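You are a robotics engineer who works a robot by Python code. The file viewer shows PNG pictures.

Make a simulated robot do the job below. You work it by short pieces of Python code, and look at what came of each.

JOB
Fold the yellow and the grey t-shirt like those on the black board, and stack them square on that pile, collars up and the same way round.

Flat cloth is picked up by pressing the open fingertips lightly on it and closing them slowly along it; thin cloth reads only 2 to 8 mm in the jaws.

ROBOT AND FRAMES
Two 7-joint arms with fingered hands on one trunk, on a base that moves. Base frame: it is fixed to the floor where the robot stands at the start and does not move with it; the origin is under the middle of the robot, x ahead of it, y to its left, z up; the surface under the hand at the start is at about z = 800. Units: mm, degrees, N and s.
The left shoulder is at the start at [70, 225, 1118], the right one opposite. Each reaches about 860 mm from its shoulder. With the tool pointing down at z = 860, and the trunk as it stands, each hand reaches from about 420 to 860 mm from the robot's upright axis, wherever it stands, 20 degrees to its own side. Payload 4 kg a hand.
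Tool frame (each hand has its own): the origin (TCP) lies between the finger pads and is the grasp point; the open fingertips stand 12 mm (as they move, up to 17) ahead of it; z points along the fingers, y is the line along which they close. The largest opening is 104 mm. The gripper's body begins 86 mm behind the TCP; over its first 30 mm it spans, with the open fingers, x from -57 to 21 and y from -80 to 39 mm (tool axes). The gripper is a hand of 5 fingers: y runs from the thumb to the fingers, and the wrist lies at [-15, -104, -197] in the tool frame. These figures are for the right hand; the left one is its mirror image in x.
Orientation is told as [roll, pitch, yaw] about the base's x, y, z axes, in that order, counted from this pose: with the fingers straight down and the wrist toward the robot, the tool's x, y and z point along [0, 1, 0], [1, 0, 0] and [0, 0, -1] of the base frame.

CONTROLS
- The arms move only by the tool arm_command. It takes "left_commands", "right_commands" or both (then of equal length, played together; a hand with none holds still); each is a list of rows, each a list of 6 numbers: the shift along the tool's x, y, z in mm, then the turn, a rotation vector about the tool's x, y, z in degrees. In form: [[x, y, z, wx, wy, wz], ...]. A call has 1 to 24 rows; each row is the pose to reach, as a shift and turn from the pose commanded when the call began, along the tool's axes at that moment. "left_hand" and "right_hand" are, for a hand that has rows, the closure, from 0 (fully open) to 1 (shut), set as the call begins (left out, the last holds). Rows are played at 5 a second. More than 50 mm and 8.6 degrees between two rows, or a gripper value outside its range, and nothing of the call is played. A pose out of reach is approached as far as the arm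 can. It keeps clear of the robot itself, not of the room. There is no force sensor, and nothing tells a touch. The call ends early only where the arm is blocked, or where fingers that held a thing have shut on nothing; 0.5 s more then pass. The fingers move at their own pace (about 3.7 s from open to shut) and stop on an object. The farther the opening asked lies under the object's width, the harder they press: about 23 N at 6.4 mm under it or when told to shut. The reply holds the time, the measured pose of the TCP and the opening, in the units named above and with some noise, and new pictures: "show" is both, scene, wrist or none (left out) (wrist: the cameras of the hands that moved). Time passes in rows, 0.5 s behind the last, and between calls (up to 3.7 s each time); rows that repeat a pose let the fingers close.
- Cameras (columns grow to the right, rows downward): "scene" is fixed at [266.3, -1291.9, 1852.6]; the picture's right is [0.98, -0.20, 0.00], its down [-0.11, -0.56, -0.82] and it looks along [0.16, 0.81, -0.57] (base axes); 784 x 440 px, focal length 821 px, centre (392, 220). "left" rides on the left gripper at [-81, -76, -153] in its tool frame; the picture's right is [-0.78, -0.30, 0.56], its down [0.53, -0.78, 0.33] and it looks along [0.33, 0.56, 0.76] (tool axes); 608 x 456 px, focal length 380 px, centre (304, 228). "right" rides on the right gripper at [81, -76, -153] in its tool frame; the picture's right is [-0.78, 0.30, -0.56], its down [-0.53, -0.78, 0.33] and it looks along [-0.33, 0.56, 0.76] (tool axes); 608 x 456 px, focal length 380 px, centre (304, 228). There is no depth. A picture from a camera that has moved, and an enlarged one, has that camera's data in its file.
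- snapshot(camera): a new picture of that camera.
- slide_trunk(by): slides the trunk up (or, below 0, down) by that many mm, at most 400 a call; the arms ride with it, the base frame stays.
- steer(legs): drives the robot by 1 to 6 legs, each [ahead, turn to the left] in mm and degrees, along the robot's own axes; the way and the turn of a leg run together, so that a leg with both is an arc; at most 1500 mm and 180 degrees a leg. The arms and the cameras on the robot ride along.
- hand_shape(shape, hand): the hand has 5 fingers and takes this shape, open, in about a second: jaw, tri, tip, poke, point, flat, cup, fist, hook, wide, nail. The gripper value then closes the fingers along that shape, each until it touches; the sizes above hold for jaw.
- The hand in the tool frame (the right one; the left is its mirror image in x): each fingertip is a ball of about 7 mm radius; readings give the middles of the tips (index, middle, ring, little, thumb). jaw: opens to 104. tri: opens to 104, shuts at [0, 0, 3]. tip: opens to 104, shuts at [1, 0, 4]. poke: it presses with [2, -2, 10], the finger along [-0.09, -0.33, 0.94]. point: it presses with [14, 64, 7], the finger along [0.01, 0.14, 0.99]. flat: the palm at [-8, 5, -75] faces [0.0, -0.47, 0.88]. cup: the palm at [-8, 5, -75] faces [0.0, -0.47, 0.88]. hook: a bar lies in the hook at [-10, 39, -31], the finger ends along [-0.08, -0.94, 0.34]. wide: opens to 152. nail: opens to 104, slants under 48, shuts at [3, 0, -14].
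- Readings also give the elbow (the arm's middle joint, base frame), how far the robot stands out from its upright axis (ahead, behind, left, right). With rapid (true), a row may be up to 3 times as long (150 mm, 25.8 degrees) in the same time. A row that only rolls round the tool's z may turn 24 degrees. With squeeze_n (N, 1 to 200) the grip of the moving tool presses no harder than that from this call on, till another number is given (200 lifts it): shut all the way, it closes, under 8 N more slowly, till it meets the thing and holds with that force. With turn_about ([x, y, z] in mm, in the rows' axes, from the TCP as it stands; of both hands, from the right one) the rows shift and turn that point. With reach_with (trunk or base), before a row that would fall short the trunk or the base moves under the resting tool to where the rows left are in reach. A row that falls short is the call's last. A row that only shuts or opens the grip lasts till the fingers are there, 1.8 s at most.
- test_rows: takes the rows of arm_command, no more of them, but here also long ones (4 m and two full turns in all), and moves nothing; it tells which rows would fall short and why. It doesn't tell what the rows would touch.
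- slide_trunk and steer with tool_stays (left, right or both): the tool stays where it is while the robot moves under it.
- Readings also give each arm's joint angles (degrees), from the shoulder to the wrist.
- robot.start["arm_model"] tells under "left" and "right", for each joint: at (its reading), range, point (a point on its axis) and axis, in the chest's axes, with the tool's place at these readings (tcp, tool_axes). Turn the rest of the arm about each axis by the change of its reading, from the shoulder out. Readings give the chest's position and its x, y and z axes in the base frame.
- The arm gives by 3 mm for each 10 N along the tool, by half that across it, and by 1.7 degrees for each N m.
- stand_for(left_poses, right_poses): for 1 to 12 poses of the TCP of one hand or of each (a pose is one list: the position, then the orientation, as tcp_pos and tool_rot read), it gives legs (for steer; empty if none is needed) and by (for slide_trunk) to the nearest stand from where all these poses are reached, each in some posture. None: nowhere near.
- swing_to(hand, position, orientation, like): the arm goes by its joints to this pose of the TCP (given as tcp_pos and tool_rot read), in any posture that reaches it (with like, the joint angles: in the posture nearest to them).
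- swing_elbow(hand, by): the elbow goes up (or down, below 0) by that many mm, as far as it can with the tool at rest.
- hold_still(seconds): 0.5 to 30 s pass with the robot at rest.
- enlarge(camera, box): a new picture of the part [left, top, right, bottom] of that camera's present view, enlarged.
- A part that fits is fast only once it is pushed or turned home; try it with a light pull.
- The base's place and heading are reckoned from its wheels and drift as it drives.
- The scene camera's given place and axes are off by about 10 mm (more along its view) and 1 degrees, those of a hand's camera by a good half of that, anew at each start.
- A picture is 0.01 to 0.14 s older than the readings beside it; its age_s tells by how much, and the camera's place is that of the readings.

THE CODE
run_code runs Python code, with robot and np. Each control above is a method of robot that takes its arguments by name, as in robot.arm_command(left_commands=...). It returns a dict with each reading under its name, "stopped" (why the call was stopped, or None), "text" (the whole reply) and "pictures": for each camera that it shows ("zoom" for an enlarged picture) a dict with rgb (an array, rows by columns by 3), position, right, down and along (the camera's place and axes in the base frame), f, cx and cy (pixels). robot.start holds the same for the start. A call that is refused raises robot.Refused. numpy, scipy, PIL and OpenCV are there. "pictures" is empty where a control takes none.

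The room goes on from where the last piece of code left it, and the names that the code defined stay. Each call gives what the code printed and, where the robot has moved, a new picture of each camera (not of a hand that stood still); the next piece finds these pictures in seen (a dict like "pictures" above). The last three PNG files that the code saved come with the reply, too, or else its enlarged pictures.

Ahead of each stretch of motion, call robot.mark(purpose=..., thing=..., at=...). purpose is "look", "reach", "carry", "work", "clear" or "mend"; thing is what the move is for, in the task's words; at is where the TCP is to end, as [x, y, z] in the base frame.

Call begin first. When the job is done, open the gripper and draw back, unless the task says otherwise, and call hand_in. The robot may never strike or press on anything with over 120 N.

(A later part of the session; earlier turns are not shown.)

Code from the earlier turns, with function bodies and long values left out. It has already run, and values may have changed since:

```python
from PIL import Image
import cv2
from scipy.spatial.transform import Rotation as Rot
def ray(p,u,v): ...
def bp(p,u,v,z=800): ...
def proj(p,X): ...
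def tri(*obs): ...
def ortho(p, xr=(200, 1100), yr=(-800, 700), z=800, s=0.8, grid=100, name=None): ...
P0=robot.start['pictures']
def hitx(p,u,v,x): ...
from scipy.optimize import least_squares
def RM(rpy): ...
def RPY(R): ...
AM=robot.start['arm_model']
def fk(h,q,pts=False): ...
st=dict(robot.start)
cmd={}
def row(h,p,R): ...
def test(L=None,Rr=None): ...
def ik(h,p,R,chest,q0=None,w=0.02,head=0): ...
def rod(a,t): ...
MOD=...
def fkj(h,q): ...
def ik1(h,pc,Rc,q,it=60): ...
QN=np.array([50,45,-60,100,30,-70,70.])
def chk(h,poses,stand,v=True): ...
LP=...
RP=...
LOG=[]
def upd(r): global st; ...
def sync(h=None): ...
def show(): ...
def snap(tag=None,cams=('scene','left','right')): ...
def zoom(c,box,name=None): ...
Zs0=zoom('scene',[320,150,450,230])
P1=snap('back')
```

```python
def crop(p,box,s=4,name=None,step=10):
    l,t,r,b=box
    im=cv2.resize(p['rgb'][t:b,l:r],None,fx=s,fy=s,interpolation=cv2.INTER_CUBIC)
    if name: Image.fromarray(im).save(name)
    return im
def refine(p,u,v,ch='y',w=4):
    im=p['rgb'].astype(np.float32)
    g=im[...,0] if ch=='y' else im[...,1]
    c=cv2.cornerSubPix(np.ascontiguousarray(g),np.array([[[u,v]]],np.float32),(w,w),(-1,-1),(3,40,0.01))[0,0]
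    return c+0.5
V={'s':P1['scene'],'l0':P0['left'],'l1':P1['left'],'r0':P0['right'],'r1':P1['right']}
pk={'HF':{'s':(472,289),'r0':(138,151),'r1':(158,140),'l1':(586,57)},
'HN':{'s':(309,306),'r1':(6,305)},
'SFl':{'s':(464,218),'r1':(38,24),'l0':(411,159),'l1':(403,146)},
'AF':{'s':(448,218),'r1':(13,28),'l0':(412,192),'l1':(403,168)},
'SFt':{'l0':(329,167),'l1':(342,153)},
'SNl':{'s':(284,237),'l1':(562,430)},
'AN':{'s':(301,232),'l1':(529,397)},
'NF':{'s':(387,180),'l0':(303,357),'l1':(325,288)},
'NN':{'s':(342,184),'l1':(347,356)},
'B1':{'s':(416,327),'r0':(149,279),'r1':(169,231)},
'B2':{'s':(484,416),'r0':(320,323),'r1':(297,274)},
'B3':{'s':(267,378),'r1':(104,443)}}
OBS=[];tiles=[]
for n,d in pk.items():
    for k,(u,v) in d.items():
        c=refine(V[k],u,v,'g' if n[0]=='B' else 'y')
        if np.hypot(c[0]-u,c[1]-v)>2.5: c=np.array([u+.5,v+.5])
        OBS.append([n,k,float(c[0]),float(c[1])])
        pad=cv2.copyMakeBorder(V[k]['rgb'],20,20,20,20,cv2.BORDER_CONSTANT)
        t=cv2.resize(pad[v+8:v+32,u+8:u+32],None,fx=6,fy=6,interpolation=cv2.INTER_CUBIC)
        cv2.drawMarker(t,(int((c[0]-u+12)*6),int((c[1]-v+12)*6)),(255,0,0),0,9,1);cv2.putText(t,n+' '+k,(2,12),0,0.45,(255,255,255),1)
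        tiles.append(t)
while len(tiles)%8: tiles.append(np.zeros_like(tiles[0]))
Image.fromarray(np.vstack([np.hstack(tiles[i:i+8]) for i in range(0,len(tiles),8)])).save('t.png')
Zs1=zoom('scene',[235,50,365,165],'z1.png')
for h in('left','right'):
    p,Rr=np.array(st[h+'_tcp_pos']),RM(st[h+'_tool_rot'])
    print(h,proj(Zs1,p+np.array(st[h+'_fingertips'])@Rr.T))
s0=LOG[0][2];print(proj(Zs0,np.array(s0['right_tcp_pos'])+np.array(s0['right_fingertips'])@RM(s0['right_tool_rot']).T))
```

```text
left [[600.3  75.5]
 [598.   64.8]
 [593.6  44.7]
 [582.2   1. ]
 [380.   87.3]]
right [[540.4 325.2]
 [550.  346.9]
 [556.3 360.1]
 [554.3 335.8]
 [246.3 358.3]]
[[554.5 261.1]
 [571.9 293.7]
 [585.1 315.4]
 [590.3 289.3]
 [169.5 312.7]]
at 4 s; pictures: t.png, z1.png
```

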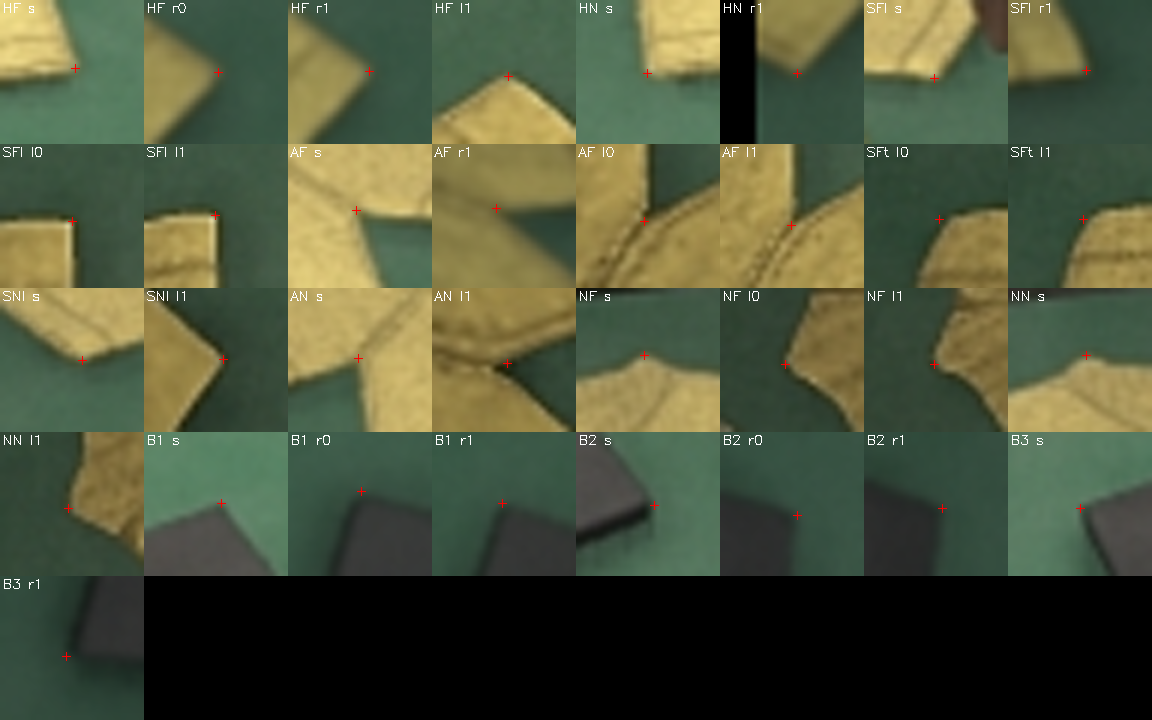

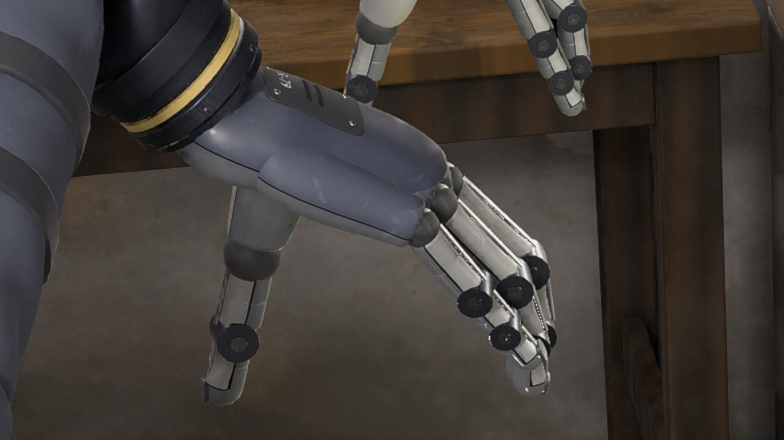

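```python
def corr(p,c):
    B=np.stack([p['right'],p['down'],p['along']],1).astype(float)
    U,_,Vt=np.linalg.svd(B);B=U@Vt
    B2=B@Rot.from_rotvec(np.radians(c[:3])).as_matrix()
    q=dict(p);q['position']=np.array(p['position'])+B@c[3:6];q['right'],q['down'],q['along']=B2.T
    return q
def tips(s,h): return np.array(s[h+'_tcp_pos'])+np.array(s[h+'_fingertips'])@RM(s[h+'_tool_rot']).T
FIX=[('scene',Zs1,tips(st,'right')[4],(224,385),4),('scene',Zs0,tips(s0,'right')[4],(143,340),4),('scene',Zs1,tips(st,'left')[0],(572,102),5)]
CAM={'s':'scene','l':'left','r':'right'}
def ba():
    names=sorted({o[0] for o in OBS})
    X0=np.array([tri(*[(V[k],u,v) for n,k,u,v in OBS if n==m])[0] for m in names])
    def f(x):
        C=dict(zip(['scene','left','right'],x[:18].reshape(3,6)));z0=x[18];X=dict(zip(names,x[19:].reshape(-1,3)))
        W={k:corr(V[k],C[CAM[k[0]]]) for k in V};r=[]
        for n,k,u,v in OBS: r+=list((proj(W[k],X[n])-[u,v])/0.7)
        for c,p,Xf,uv,sg in FIX: r+=list((proj(corr(p,C[c]),Xf)-uv)/sg)
        for n in names:
            if n[0] in 'HSAN': r.append((X[n][2]-z0-2)/1.5)
            if n[0]=='B': r.append((X[n][2]-z0-8)/3)
        r+=list(C['scene']/[.7,.7,.7,7,7,12])+list(C['left']/[.5,.5,.5,4,4,5])+list(C['right']/[.5,.5,.5,4,4,5])+[(z0-ZP[0])/ZP[1]]
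        return np.array(r)
    s=least_squares(f,np.r_[np.zeros(18),800,X0.ravel()],loss='soft_l1')
    sd=np.sqrt(np.diag(np.linalg.inv(s.jac.T@s.jac)))
    print('rms',np.sqrt(np.mean(s.fun**2)),'z0',s.x[18],sd[18]);print(np.round(s.x[:18].reshape(3,6),2).tolist())
    return dict(zip(['scene','left','right'],s.x[:18].reshape(3,6))),s.x[18],dict(zip(names,s.x[19:].reshape(-1,3)))
ZP=(800,6)
CC,Z0,PT=ba()
for n in PT: print(n,PT[n])
def cal(c,p): return corr(p,CC[c])
def snap(tag=None,cams=('scene','left','right')):
    d={c:robot.snapshot(camera=c)['pictures'][c] for c in cams}
    LOG.append((tag,d,dict(st)));return {c:cal(c,d[c]) for c in d}
Q={c:cal(c,P1[c]) for c in P1}
for c in Q: ortho(Q[c],xr=(180,920),yr=(-650,500),z=Z0+2,s=1,name=f'o_{c}.png')
```

```text
rms 0.49710226488003617 z0 801.940144483935 3.1606658765584985
[[0.46, 0.2, 1.21, 3.02, 4.18, -8.17], [-0.47, 0.53, 0.52, 4.14, -1.23, 2.28], [-0.17, -0.04, -0.88, -0.54, -3.62, 13.58]]
AF [703.4 190.8 803.3]
AN [370.9 209.6 803.9]
B1 [ 545.9 -163.9  810.3]
B2 [ 604.5 -405.2  809.9]
B3 [ 256.6 -234.4  809.2]
HF [684.5 -70.2 804.1]
HN [354.3 -49.9 804.1]
NF [602.4 384.2 804. ]
NN [496.3 391.1 803.9]
SFl [738.1 172.2 804.8]
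SFt [801.7 260.  803.9]
SNl [335.1 198.3 803.7]
at 4 s; pictures: o_scene.png, o_left.png, o_right.png
```

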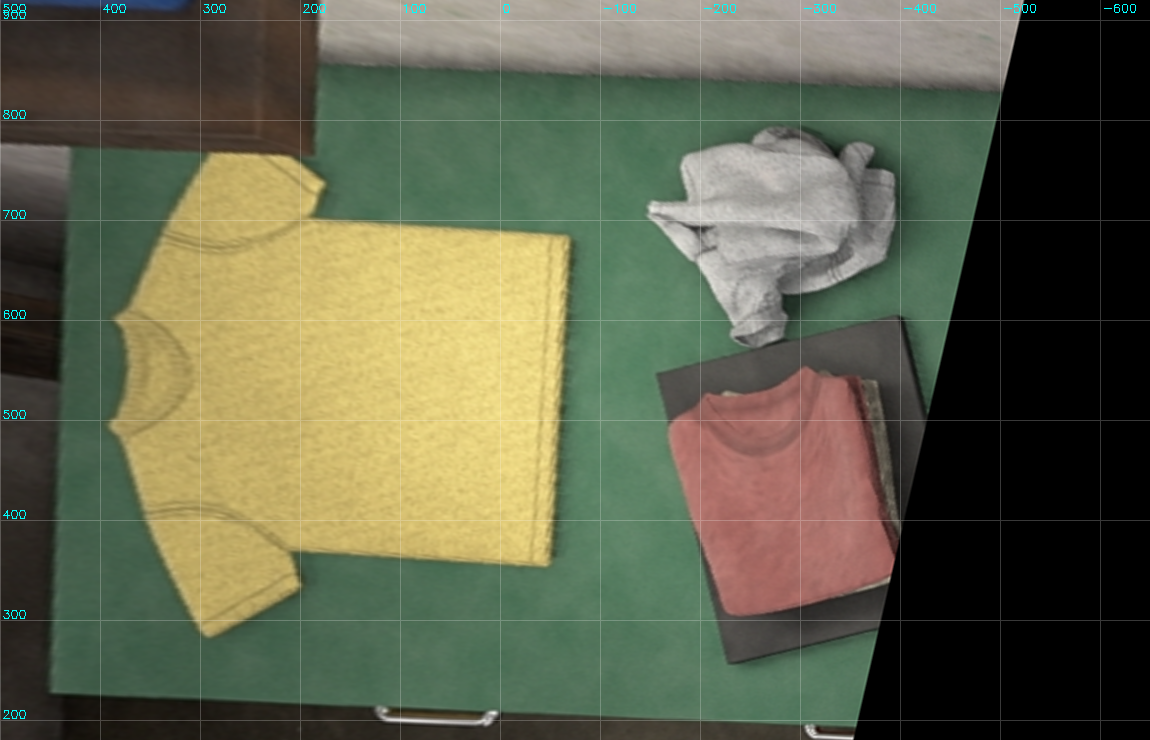

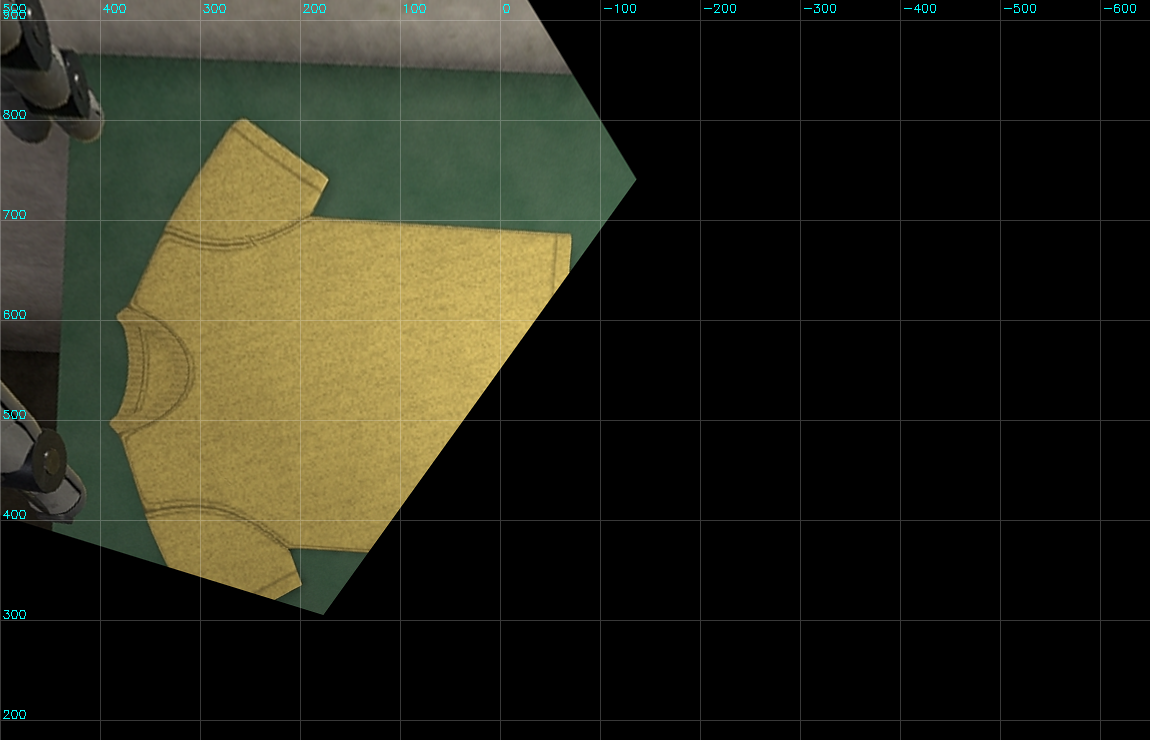

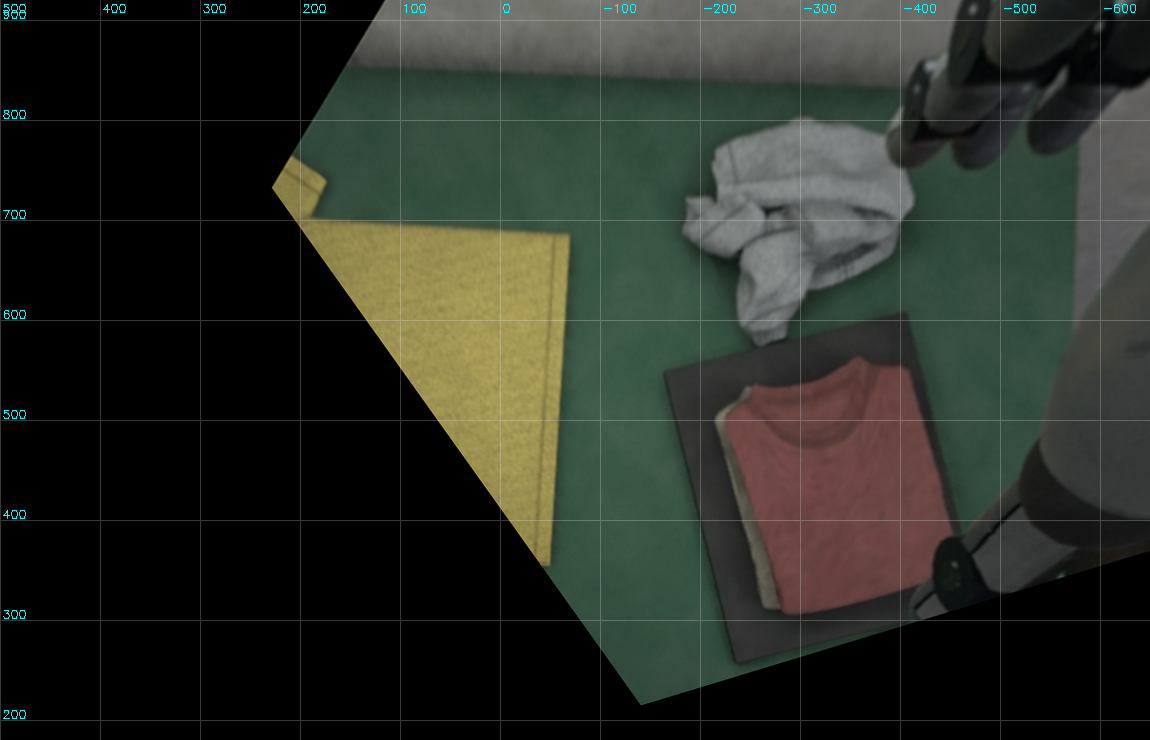

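```python
from scipy.interpolate import PchipInterpolator
from scipy.spatial.transform import Slerp
def cur(h): return list(cmd[h][0])+list(RPY(cmd[h][1]))
def plan(L=None,R=None,step=40,rstep=7,n=None,ease=True):
    W={h:np.array([cur(h)]+[list(p) for p in w],float) for h,w in(('left',L),('right',R)) if w is not None}
    for w in W.values(): w[:,3:]=np.degrees(np.unwrap(np.radians(w[:,3:]),axis=0))
    seg=np.max([np.maximum(np.linalg.norm(np.diff(w[:,:3],axis=0),axis=1)/step,np.linalg.norm(np.diff(w[:,3:],axis=0),axis=1)/rstep) for w in W.values()],0)+1e-3
    s=np.r_[0,np.cumsum(seg)]
    N=n or int(np.ceil(s[-1]))+(2 if ease and s[-1]>2 else 0)
    while True:
        wt=np.ones(N)
        if ease and N>3: wt[0]=.5;wt[-1]=.35;wt[-2]=.75
        t=np.cumsum(wt)/wt.sum()*s[-1]
        out={h:PchipInterpolator(s,w,axis=0)(t) for h,w in W.items()}
        ok=True
        for h,o in out.items():
            a=np.vstack([W[h][:1],o]);Rs=Rot.from_euler('xyz',a[:,3:],degrees=True)
            if np.linalg.norm(np.diff(a[:,:3],axis=0),axis=1).max()>49.5 or np.degrees((Rs[:-1].inv()*Rs[1:]).magnitude()).max()>8.5: ok=False
        if ok: return out
        N+=1
def rows(out): return {h+'_commands':[[float(x) for x in row(h,p[:3],RM(p[3:]))] for p in o] for h,o in out.items()}
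def tst(out):
    N=len(next(iter(out.values())));idx=np.unique(np.linspace(0,N-1,min(N,24)).round().astype(int))
    t=robot.test_rows(**rows({h:o[idx] for h,o in out.items()}))['text']
    print(N,'rows:',' | '.join(l for l in t.split('\n') if 'fingertips' not in l));return 'short' not in t
def play(out,lh=None,rh=None,**kw):
    N=len(next(iter(out.values())));k=int(np.ceil(N/24));r=None
    for idx in np.array_split(np.arange(N),k):
        part={h:np.array(o)[idx] for h,o in out.items()}
        a=rows(part)
        if lh is not None and 'left' in out: a['left_hand']=lh
        if rh is not None and 'right' in out: a['right_hand']=rh
        r=upd(robot.arm_command(**a,**kw))
        for h in part: cmd[h]=(np.array(part[h][-1][:3]),RM(part[h][-1][3:]))
        bad=[h for h in part if np.linalg.norm(np.array(st[h+'_tcp_pos'])-cmd[h][0])>12]
        if r.get('stopped') or bad:
            print('OFF',bad,r['text']);sync();return None
    return r
def move(L=None,R=None,lh=None,rh=None,step=40,rstep=7,n=None,check=True,**kw):
    o=plan(L,R,step,rstep,n)
    if check and not tst(o): print('not played');return None
    return play(o,lh,rh,**kw)
robot.mark(purpose='reach',thing='yellow t-shirt',at=[330,288,818])
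move(L=[[332,288,900,0,0,0],[330,288,835,0,0,0]],R=[[393,-34,900,0,0,0],[395,-30,835,0,0,0]],lh=0.5,rh=0.5)
show();print(st['left_fingertips'],st['right_fingertips'])
Q=snap('pre1')
```

```text
14 rows: every row is in reach
left [329.8, 287.4, 835.2] [0.0, 0.0, 0.0] w 51.3 cmd [330. 288. 835.] q [ 22.  66. -55. 120.  21. -56.  63.]
right [395.3, -30.2, 835.5] [-0.1, 0.0, 0.0] w 51.2 cmd [395. -30. 835.] q [  70.   22. -106.  100.   28.  -72.   97.]
base [-120.8, 1.1, -0.3] chest [-119.6, 0.3, 1248.0] t 7.2
[[-5.5, 32.8, 4.3], [10.9, 32.7, 3.4], [27.2, 34.1, 0.0], [41.6, 36.1, -11.8], [0.2, -34.0, 2.8]] [[5.5, 32.7, 3.6], [-11.2, 32.3, 3.7], [-27.8, 34.5, 0.0], [-41.8, 35.6, -11.6], [0.1, -32.8, 2.7]]
at 7 s; pictures: scene, right, left
```

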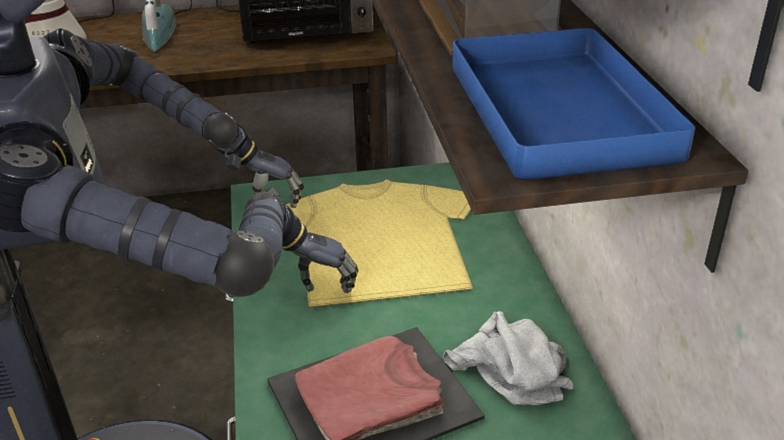

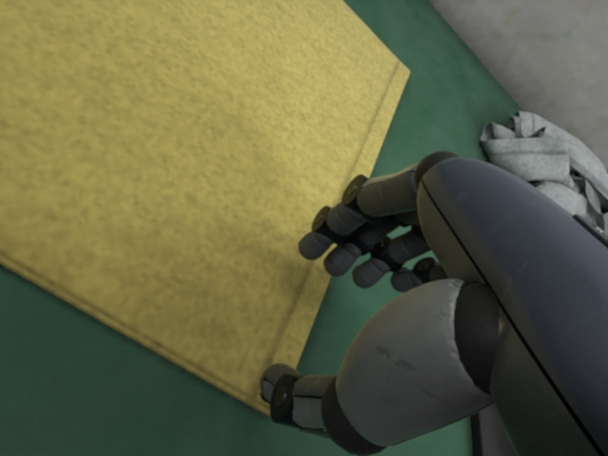

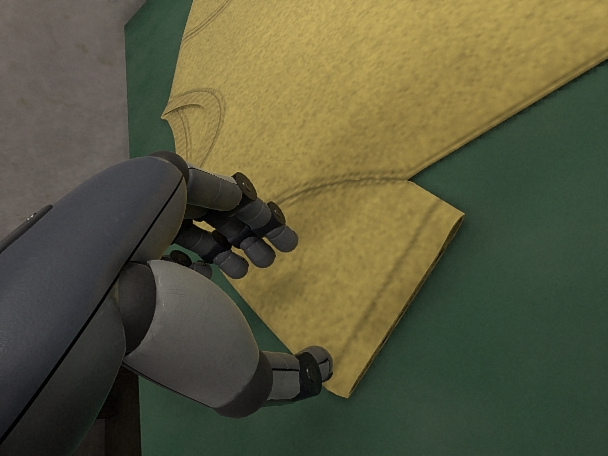

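```python
P2=LOG[-1][1];V['l2']=P2['left'];V['r2']=P2['right']
def addobs(n,k,u,v,ch='y'):
    c=refine(V[k],u,v,ch)
    if np.hypot(c[0]-u,c[1]-v)>2.5: c=np.array([u+.5,v+.5])
    OBS.append([n,k,float(c[0]),float(c[1])])
addobs('HF','r2',410,72);addobs('SNl','l2',464,214);addobs('AN','l2',409,180);addobs('NN','l2',160,116);addobs('SNt','l2',347,398);addobs('SNt','s',259,217)
tl,tr=tips(st,'left'),tips(st,'right')
zl=zoom('left',[210,210,340,308]);zr=zoom('right',[280,215,410,313])
ims=[]
for z,c,t in((zl,'left',tl),(zr,'right',tr)):
    im=z['rgb'].copy();uv=proj(cal(c,z),t[:3]);print(uv)
    for X,a in zip(t,uv):
        cv2.circle(im,tuple(int(x) for x in a),int(7*z['f']/np.linalg.norm(X-z['position'])),(255,0,0),1)
    ims.append(im)
Image.fromarray(np.hstack(ims)).save('t.png')
CC,Z0,PT=ba()
for n in PT: print(n,PT[n])
```

```text
[[349.9 154.3]
 [240.3 225.9]
 [119.2 278.7]]
[[155.8 161.4]
 [268.3 243.5]
 [401.9 294.1]]
rms 5.454836570483122 z0 802.8435984622744 2.4274332761956487
[[0.45, 0.18, 1.26, 3.39, 4.06, -7.43], [-0.47, 0.51, 0.58, 6.18, -1.95, 2.2], [-0.25, 0.07, -0.96, -1.12, -3.94, 13.23]]
AF [702.2 188.9 804.2]
AN [369.7 210.6 803.2]
B1 [ 545.3 -164.5  810.9]
B2 [ 603.9 -405.8  810.7]
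B3 [ 256.2 -235.   810.2]
HF [683.3 -71.2 804.8]
HN [353.8 -50.9 805.1]
NF [601.7 381.7 804.9]
NN [489.  324.3 859.8]
SFl [736.7 170.4 805.7]
SFt [800.1 257.7 804.8]
SNl [334.8 197.  804.2]
SNt [283.9 289.  805. ]
at 7 s; pictures: t.png
```

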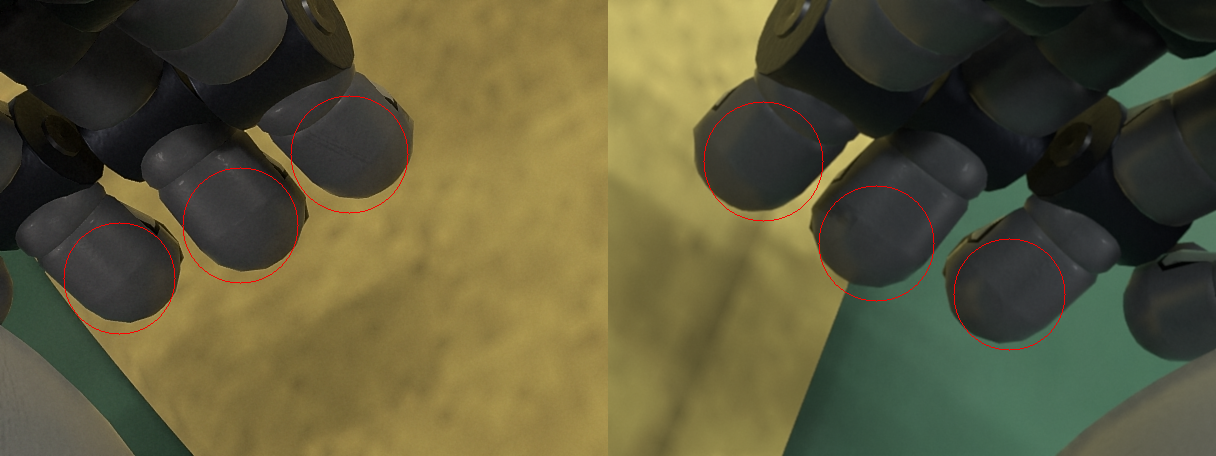

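```python
for o in OBS:
    if o[0]=='NN' and o[1]=='l2': o[0]='NF'
for X,uv in zip(tl[:3],[(352,137),(243,210),(121,262)]): FIX.append(('left',zl,X,uv,8))
for X,uv in zip(tr[:3],[(152,149),(265,226),(399,282)]): FIX.append(('right',zr,X,uv,8))
CC,Z0,PT=ba()
for n in PT: print(n,PT[n])
for z in (816,812):
    move(L=[[331,286,z,0,0,0]],R=[[396,-30,z,0,0,0]],n=2,check=False)
    print(z,st['left_tcp_pos'],st['right_tcp_pos'],st['left_fingertips'],st['right_fingertips'],st['chest position'])
```

```text
rms 0.5709775245290581 z0 802.4511925808114 1.4953114960323612
[[0.51, -0.01, 1.3, 7.8, 5.6, -10.22], [-0.39, 0.39, 0.6, 4.93, 0.59, -1.87], [-0.12, 0.0, -0.99, -0.52, -2.1, 12.35]]
AF [701.5 190.5 803.7]
AN [368.  212.  803.4]
B1 [ 544.3 -164.6  810.7]
B2 [ 603.5 -406.2  810.2]
B3 [ 255.2 -235.5  810.1]
HF [682.2 -71.2 805. ]
HN [352.5 -51.  804.9]
NF [600.3 385.  804.3]
NN [494.  392.1 804.4]
SFl [736.2 171.8 805.3]
SFt [800.7 260.1 804.4]
SNl [332.3 198.2 804.8]
SNt [281.  292.1 804.4]
816 [330.9, 286.1, 816.8] [396.7, -30.6, 816.7] [[-5.5, 32.8, 4.3], [10.9, 32.7, 3.4], [27.2, 34.1, 0.0], [41.6, 36.1, -11.8], [0.2, -34.0, 2.8]] [[5.5, 32.7, 3.6], [-11.2, 32.3, 3.7], [-27.8, 34.5, 0.0], [-41.8, 35.6, -11.6], [0.1, -32.8, 2.7]] [-119.7, 0.3, 1247.6]
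812 [331.3, 286.2, 813.7] [396.9, -30.5, 813.2] [[-5.5, 32.8, 4.3], [10.9, 32.7, 3.4], [27.2, 34.1, 0.0], [41.6, 36.1, -11.8], [0.2, -34.0, 2.8]] [[5.5, 32.7, 3.6], [-11.2, 32.3, 3.7], [-27.8, 34.5, 0.0], [-41.8, 35.6, -11.6], [0.1, -32.8, 2.7]] [-120.1, 0.2, 1247.7]
at 9 s; pictures: scene, right, left
```

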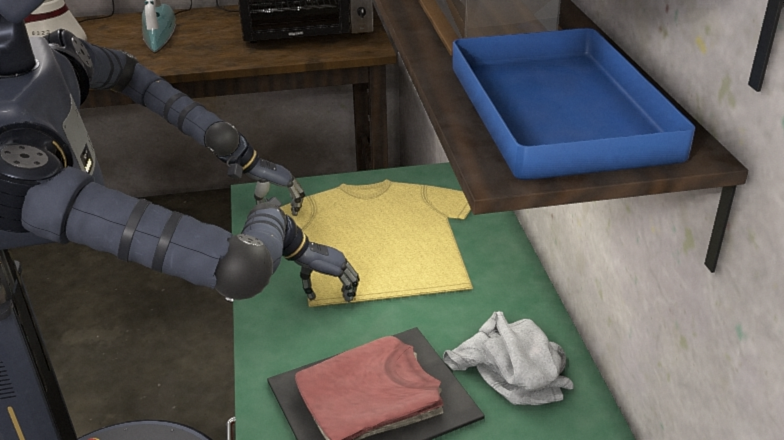

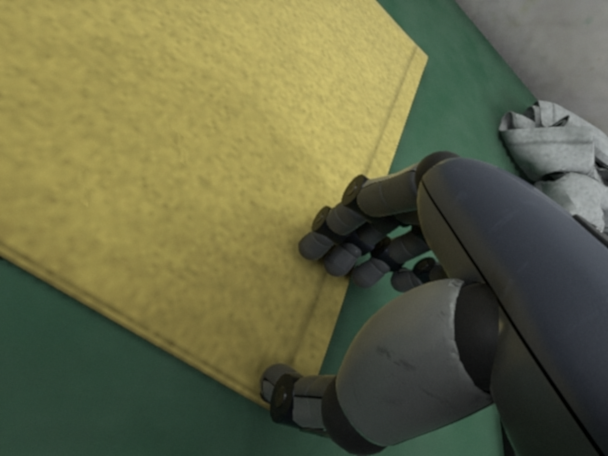

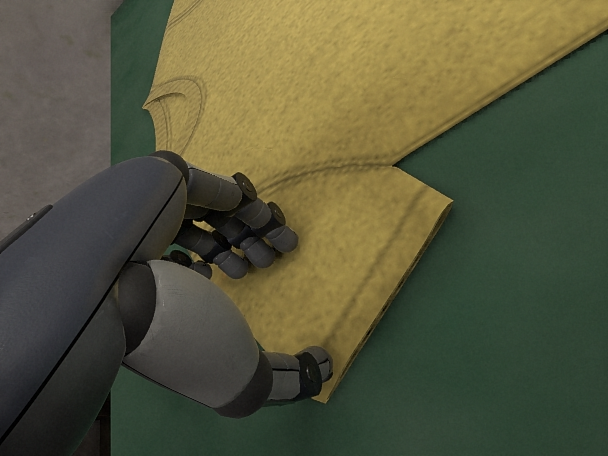

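```python
move(L=[[331,286,810,0,0,0]],R=[[396,-30,810,0,0,0]],n=1,check=False)
print(st['left_tcp_pos'],st['left_tool_rot'],st['right_tcp_pos'],st['right_tool_rot'])
def grip(lh=None,rh=None,n=2,**kw):
    o={h:np.array([cur(h)]*n) for h,v in(('left',lh),('right',rh)) if v is not None}
    return play(o,lh,rh,**kw)
r=grip(1,1)
show();print(st['left_fingertips'],st['right_fingertips'])
zoom('left',[200,200,420,365],'z0.png');zoom('right',[200,200,420,365],'z1.png');
```

```text
[331.3, 286.1, 813.3] [0.0, -0.2, -0.1] [397.0, -30.5, 812.8] [-0.1, -0.2, -0.1]
left [330.3, 285.5, 813.9] [0.0, -0.1, -0.1] w 0.0 cmd [331. 286. 810.] q [ 21.  64. -55. 116.  19. -54.  64.]
right [396.0, -29.9, 813.7] [0.1, -0.2, 0.0] w 0.0 cmd [396. -30. 810.] q [  69.   21. -107.   97.   26.  -70.   98.]
base [-120.8, 1.1, -0.3] chest [-121.1, 0.2, 1247.6] t 12.3
[[-6.5, 2.6, 3.6], [9.2, 3.4, 3.3], [27.0, 0.6, 1.9], [41.7, 0.6, -12.5], [0.8, -8.6, 3.9]] [[6.6, 4.6, 4.3], [-12.5, 4.4, 5.5], [-26.9, 0.1, 1.4], [-42.9, 1.2, -12.4], [-0.7, -9.7, 3.6]]
at 13 s; pictures: scene, right, left, z0.png, z1.png
```

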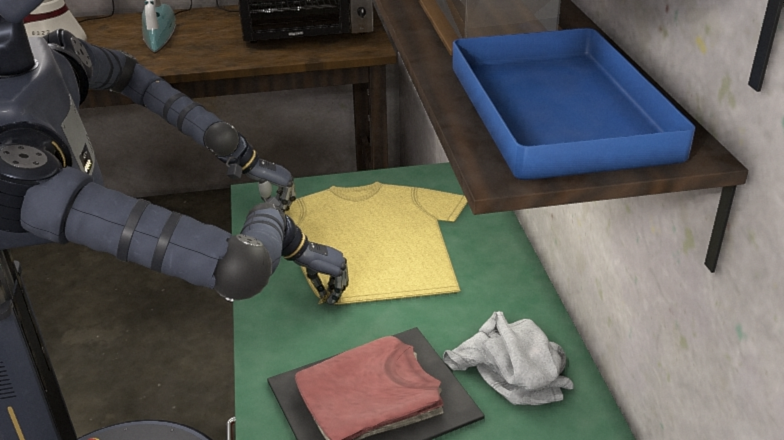

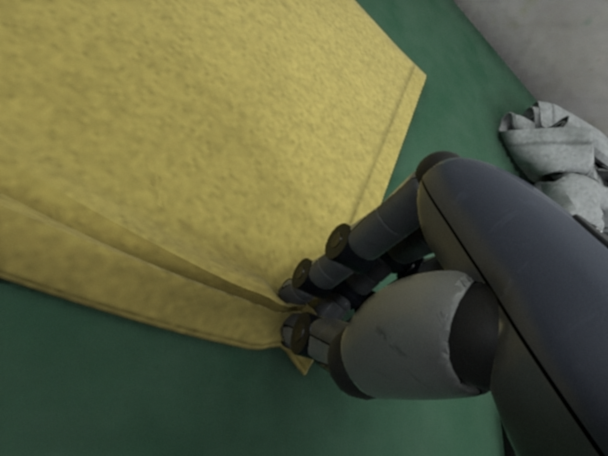

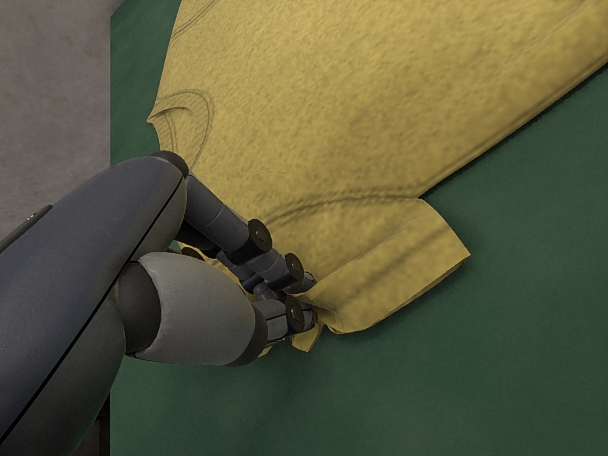

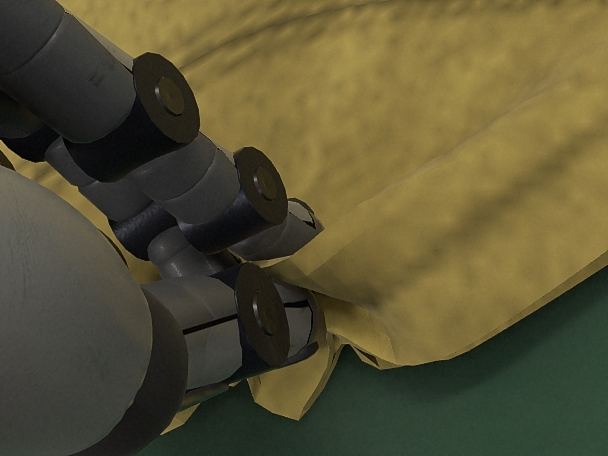

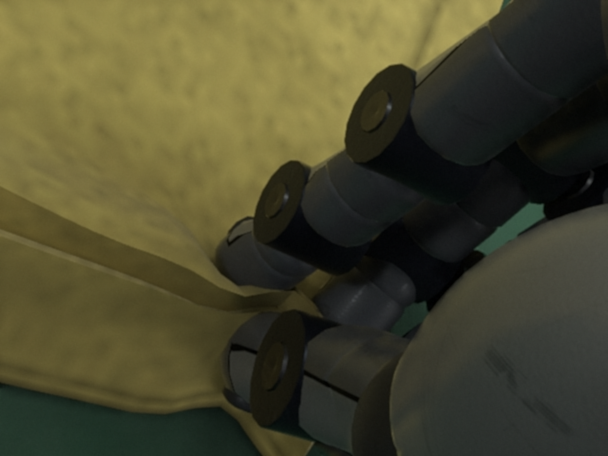

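```python
ZT=802
robot.mark(purpose='work',thing='yellow t-shirt',at=[325,252,1275])
move(L=[[331,284,850,0,0,0],[335,275,1000,0,0,0]],R=[[394,-31,845,0,0,0],[370,-40,945,0,0,0]],step=25)
show()
```

```text
10 rows: every row is in reach
left [334.9, 275.1, 1001.1] [0.0, 0.0, -0.1] w 0.0 cmd [ 335.  275. 1000.] q [ 40.  71. -45. 133.  46. -76.  57.]
right [369.9, -40.5, 946.3] [0.0, 0.0, -0.1] w 0.0 cmd [370. -40. 945.] q [  81.   28. -100.  116.   39.  -83.   96.]
base [-120.8, 1.1, -0.3] chest [-119.7, 0.2, 1247.2] t 14.9
at 15 s; pictures: scene, right, left
```

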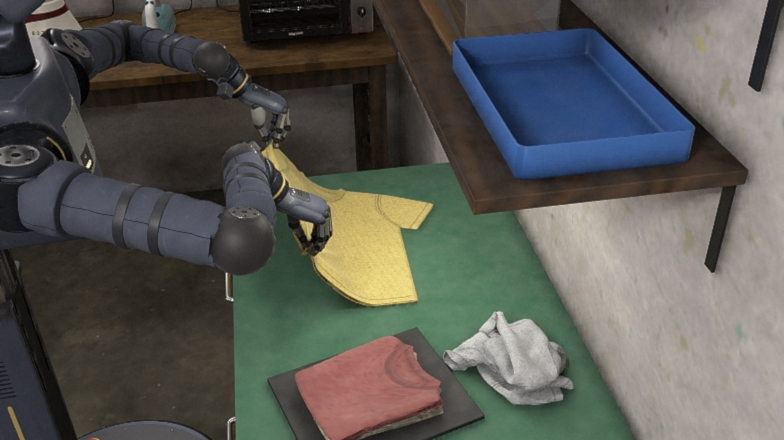

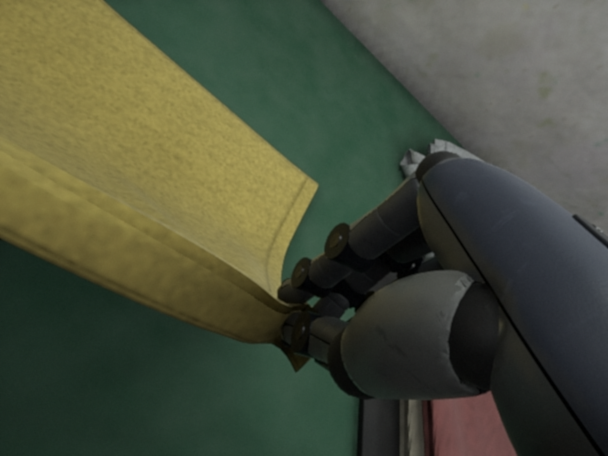

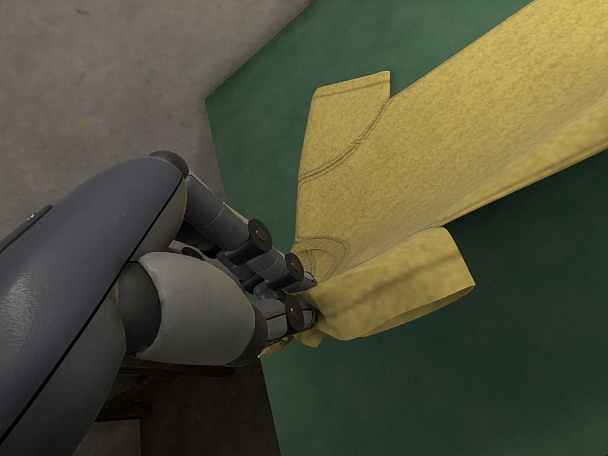

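```python
move(L=[[330,262,1150,0,-5,0],[315,252,1280,0,-12,0]],R=[[335,-50,1070,0,-5,0],[315,-58,1192,0,-12,0]],step=28)
show()
Q=snap('hang1')
zoom('scene',[180,20,480,330],'z0.png');
```

```text
13 rows: every row is in reach
left [314.4, 251.8, 1280.1] [-0.2, -12.1, 0.0] w 0.0 cmd [ 315.  252. 1280.] q [  93.   63.  -44.  131.   77. -104.   58.]
right [315.1, -58.6, 1193.0] [-0.1, -11.8, -0.1] w 0.0 cmd [ 315.  -58. 1192.] q [ 110.   31.  -82.  133.   66. -101.   98.]
base [-120.8, 1.1, -0.3] chest [-119.4, 0.2, 1247.4] t 18.5
at 18 s; pictures: scene, right, left, z0.png
```

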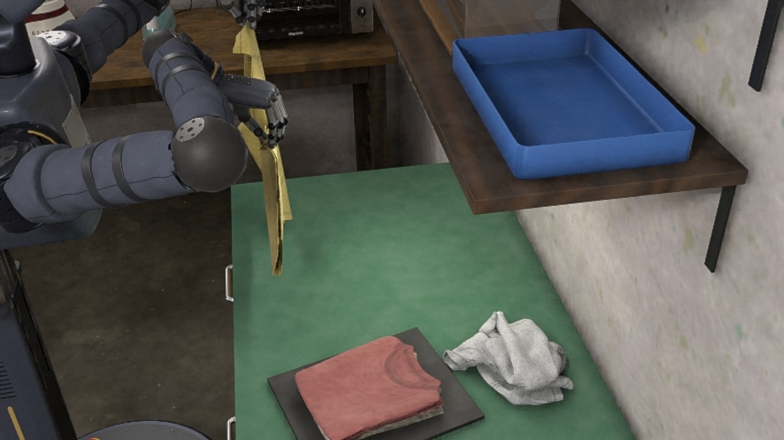

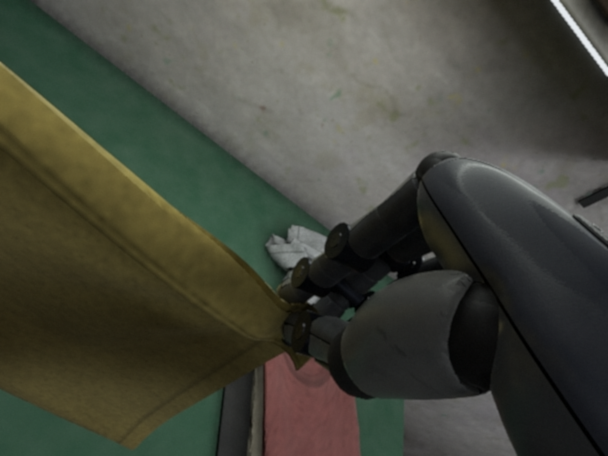

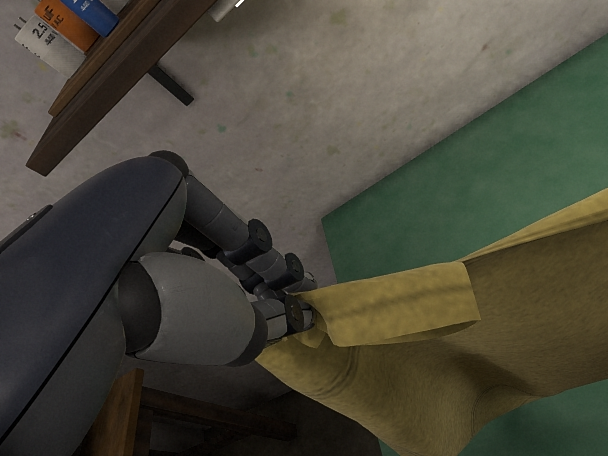

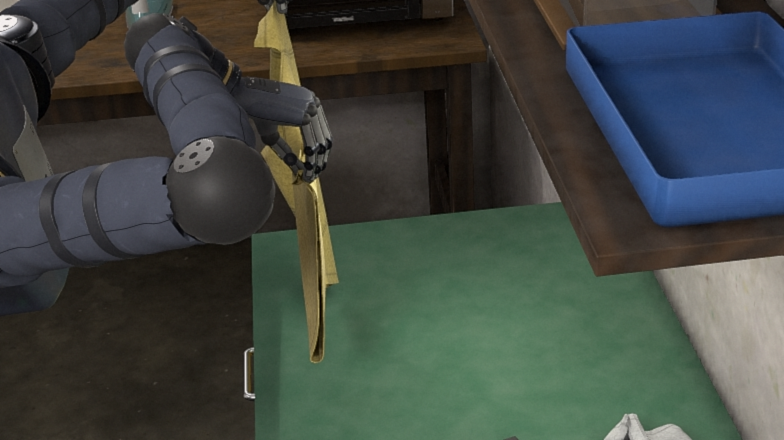

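```python
def hity(p,u,v,y):
    o,d=ray(p,u,v); return o+d*(y-o[1])/d[1]
S=Q['scene']
for y in(200,230,260): print('tip',hity(S,292,219,y))
print('hem',tri((S,278,275),(Q['right'],133,448)))
L1=cal('left',P1['left']);R1=cal('right',P1['right'])
print('bracket left',tri((L1,37,33),(Q['left'],190,100)))
print('bracket right',tri((R1,568,148),(Q['right'],580,203),(S,711,270)))
for z in(1330,1356): print(z,bp(Q['left'],28,168,z),bp(Q['left'],45,176,z),bp(S,471,203,z),bp(S,474,214,z),bp(S,747,172,z),bp(S,375,0,z))
zoom('left',[240,230,608,456],'z0.png');zoom('scene',[230,150,340,290],'z1.png');
```

```text
tip [351.3 200.  848.5]
tip [352.9 230.  828.4]
tip [354.5 260.  808.4]
hem (array([296.1, -84.3, 918.2]), [3.8, 3.8])
bracket left (array([ 869.6,  423.2, 1213.2]), [1.7, 1.7])
bracket right (array([ 830.6, -578.6, 1211.1]), [1.5, 2.8, 3.9])
1330 [ 842.1  712.2 1330. ] [ 680.3  571.6 1330. ] [ 520.6 -537.2 1330. ] [ 517.3 -560.1 1330. ] [ 867.1 -550.7 1330. ] [ 546.5  174.2 1330. ]
1356 [ 639.3  538.4 1356. ] [ 528.9  442.5 1356. ] [ 508.2 -575.3 1356. ] [ 505.1 -597.1 1356. ] [ 837.5 -588.1 1356. ] [ 532.9  100.8 1356. ]
at 20 s; pictures: z0.png, z1.png
```

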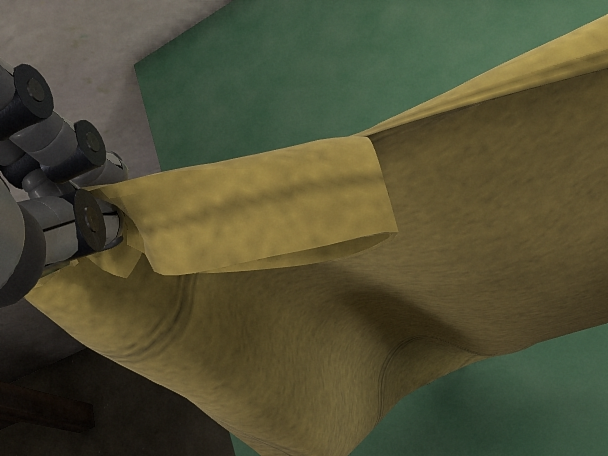

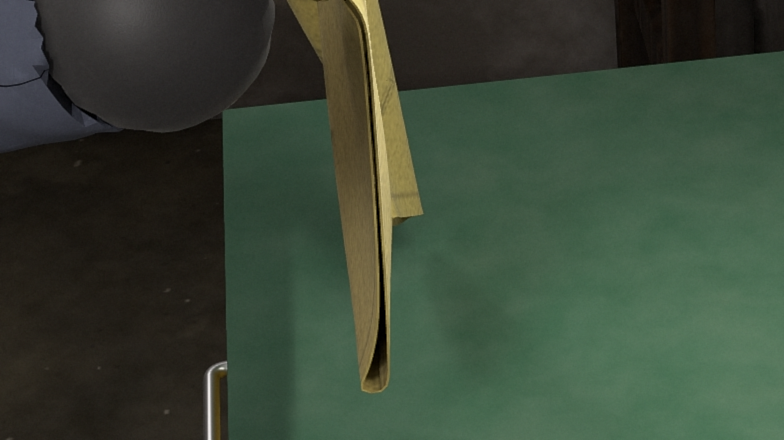

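```python
def pairY(x,z,p,dz=88,y=252): return [x,y,z,0,p,0],[x,y-310,z-dz,0,p,0]
W=[pairY(275,1276,-8),pairY(275,1256,-8),pairY(345,1226,-12),pairY(420,1160,-15)]
robot.mark(purpose='work',thing='yellow t-shirt',at=[420,252,1160])
move(L=[w[0] for w in W],R=[w[1] for w in W],step=16)
show()
Q=snap('lay1')
zoom('scene',[200,90,460,320],'z0.png');
```

```text
17 rows: every row is in reach
left [419.6, 252.1, 1160.9] [-0.2, -14.9, 0.0] w 0.0 cmd [ 420.  252. 1160.] q [ 80.  65. -62. 126.  53. -80.  58.]
right [420.3, -58.0, 1072.2] [0.1, -15.2, -0.2] w 0.0 cmd [ 420.  -58. 1072.] q [  99.   31. -102.  121.   40.  -82.   98.]
base [-120.8, 1.1, -0.3] chest [-119.6, 0.3, 1247.4] t 23.6
at 24 s; pictures: scene, right, left, z0.png
```

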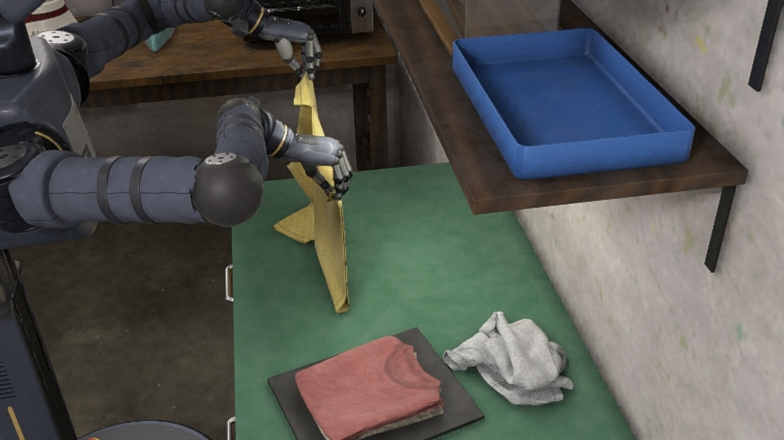

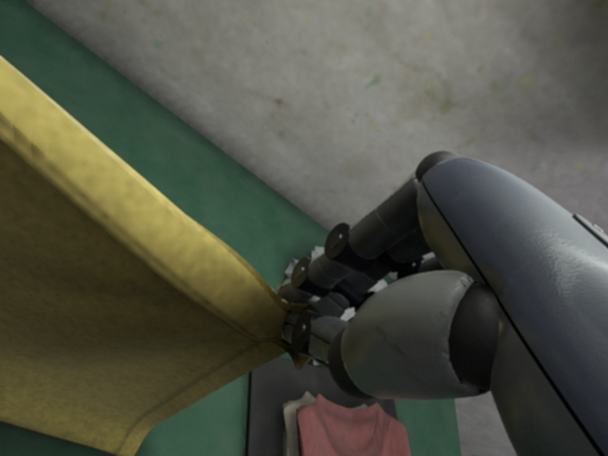

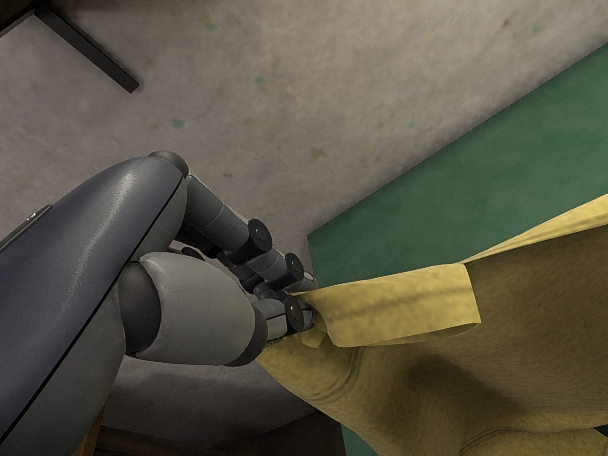

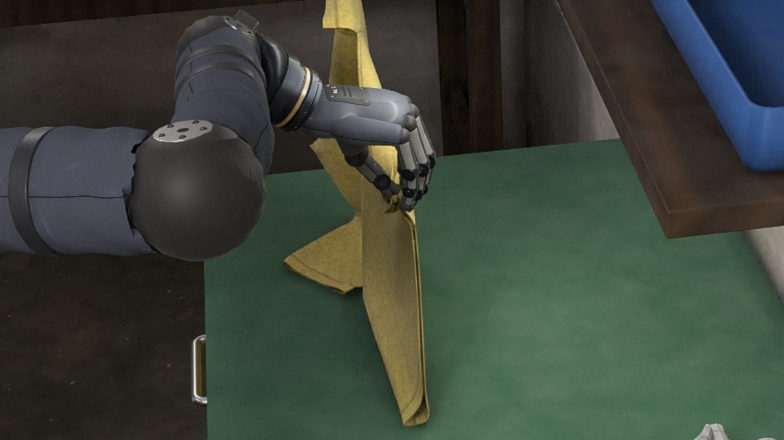

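```python
print(bp(Q['scene'],273,228,ZT+2),bp(Q['scene'],341,313,ZT+2))
W=[pairY(480,1135,-17),pairY(560,1062,-20),pairY(640,982,-22),pairY(672,948,-22)]
robot.mark(purpose='work',thing='yellow t-shirt',at=[672,252,948])
move(L=[w[0] for w in W],R=[w[1] for w in W],step=22)
show()
Q=snap('lay2')
zoom('scene',[240,120,520,320],'z0.png');
ortho(Q['scene'],xr=(200,900),yr=(-250,480),z=ZT+2,s=1.2,name='o.png');
```

```text
[309.  240.6 804. ] [411.7 -83.6 804. ]
18 rows: every row is in reach
left [671.8, 251.2, 948.5] [-0.2, -21.8, 0.0] w 0.0 cmd [672. 252. 948.] q [ 65.  32. -71.  60.  29. -35.  49.]
right [672.4, -59.1, 860.7] [0.0, -22.0, -0.1] w 0.0 cmd [672. -58. 860.] q [  72.    2. -109.   36.   22.  -31.   90.]
base [-120.8, 1.1, -0.3] chest [-119.5, 0.4, 1248.3] t 27.6
at 28 s; pictures: scene, right, left, z0.png, o.png
```

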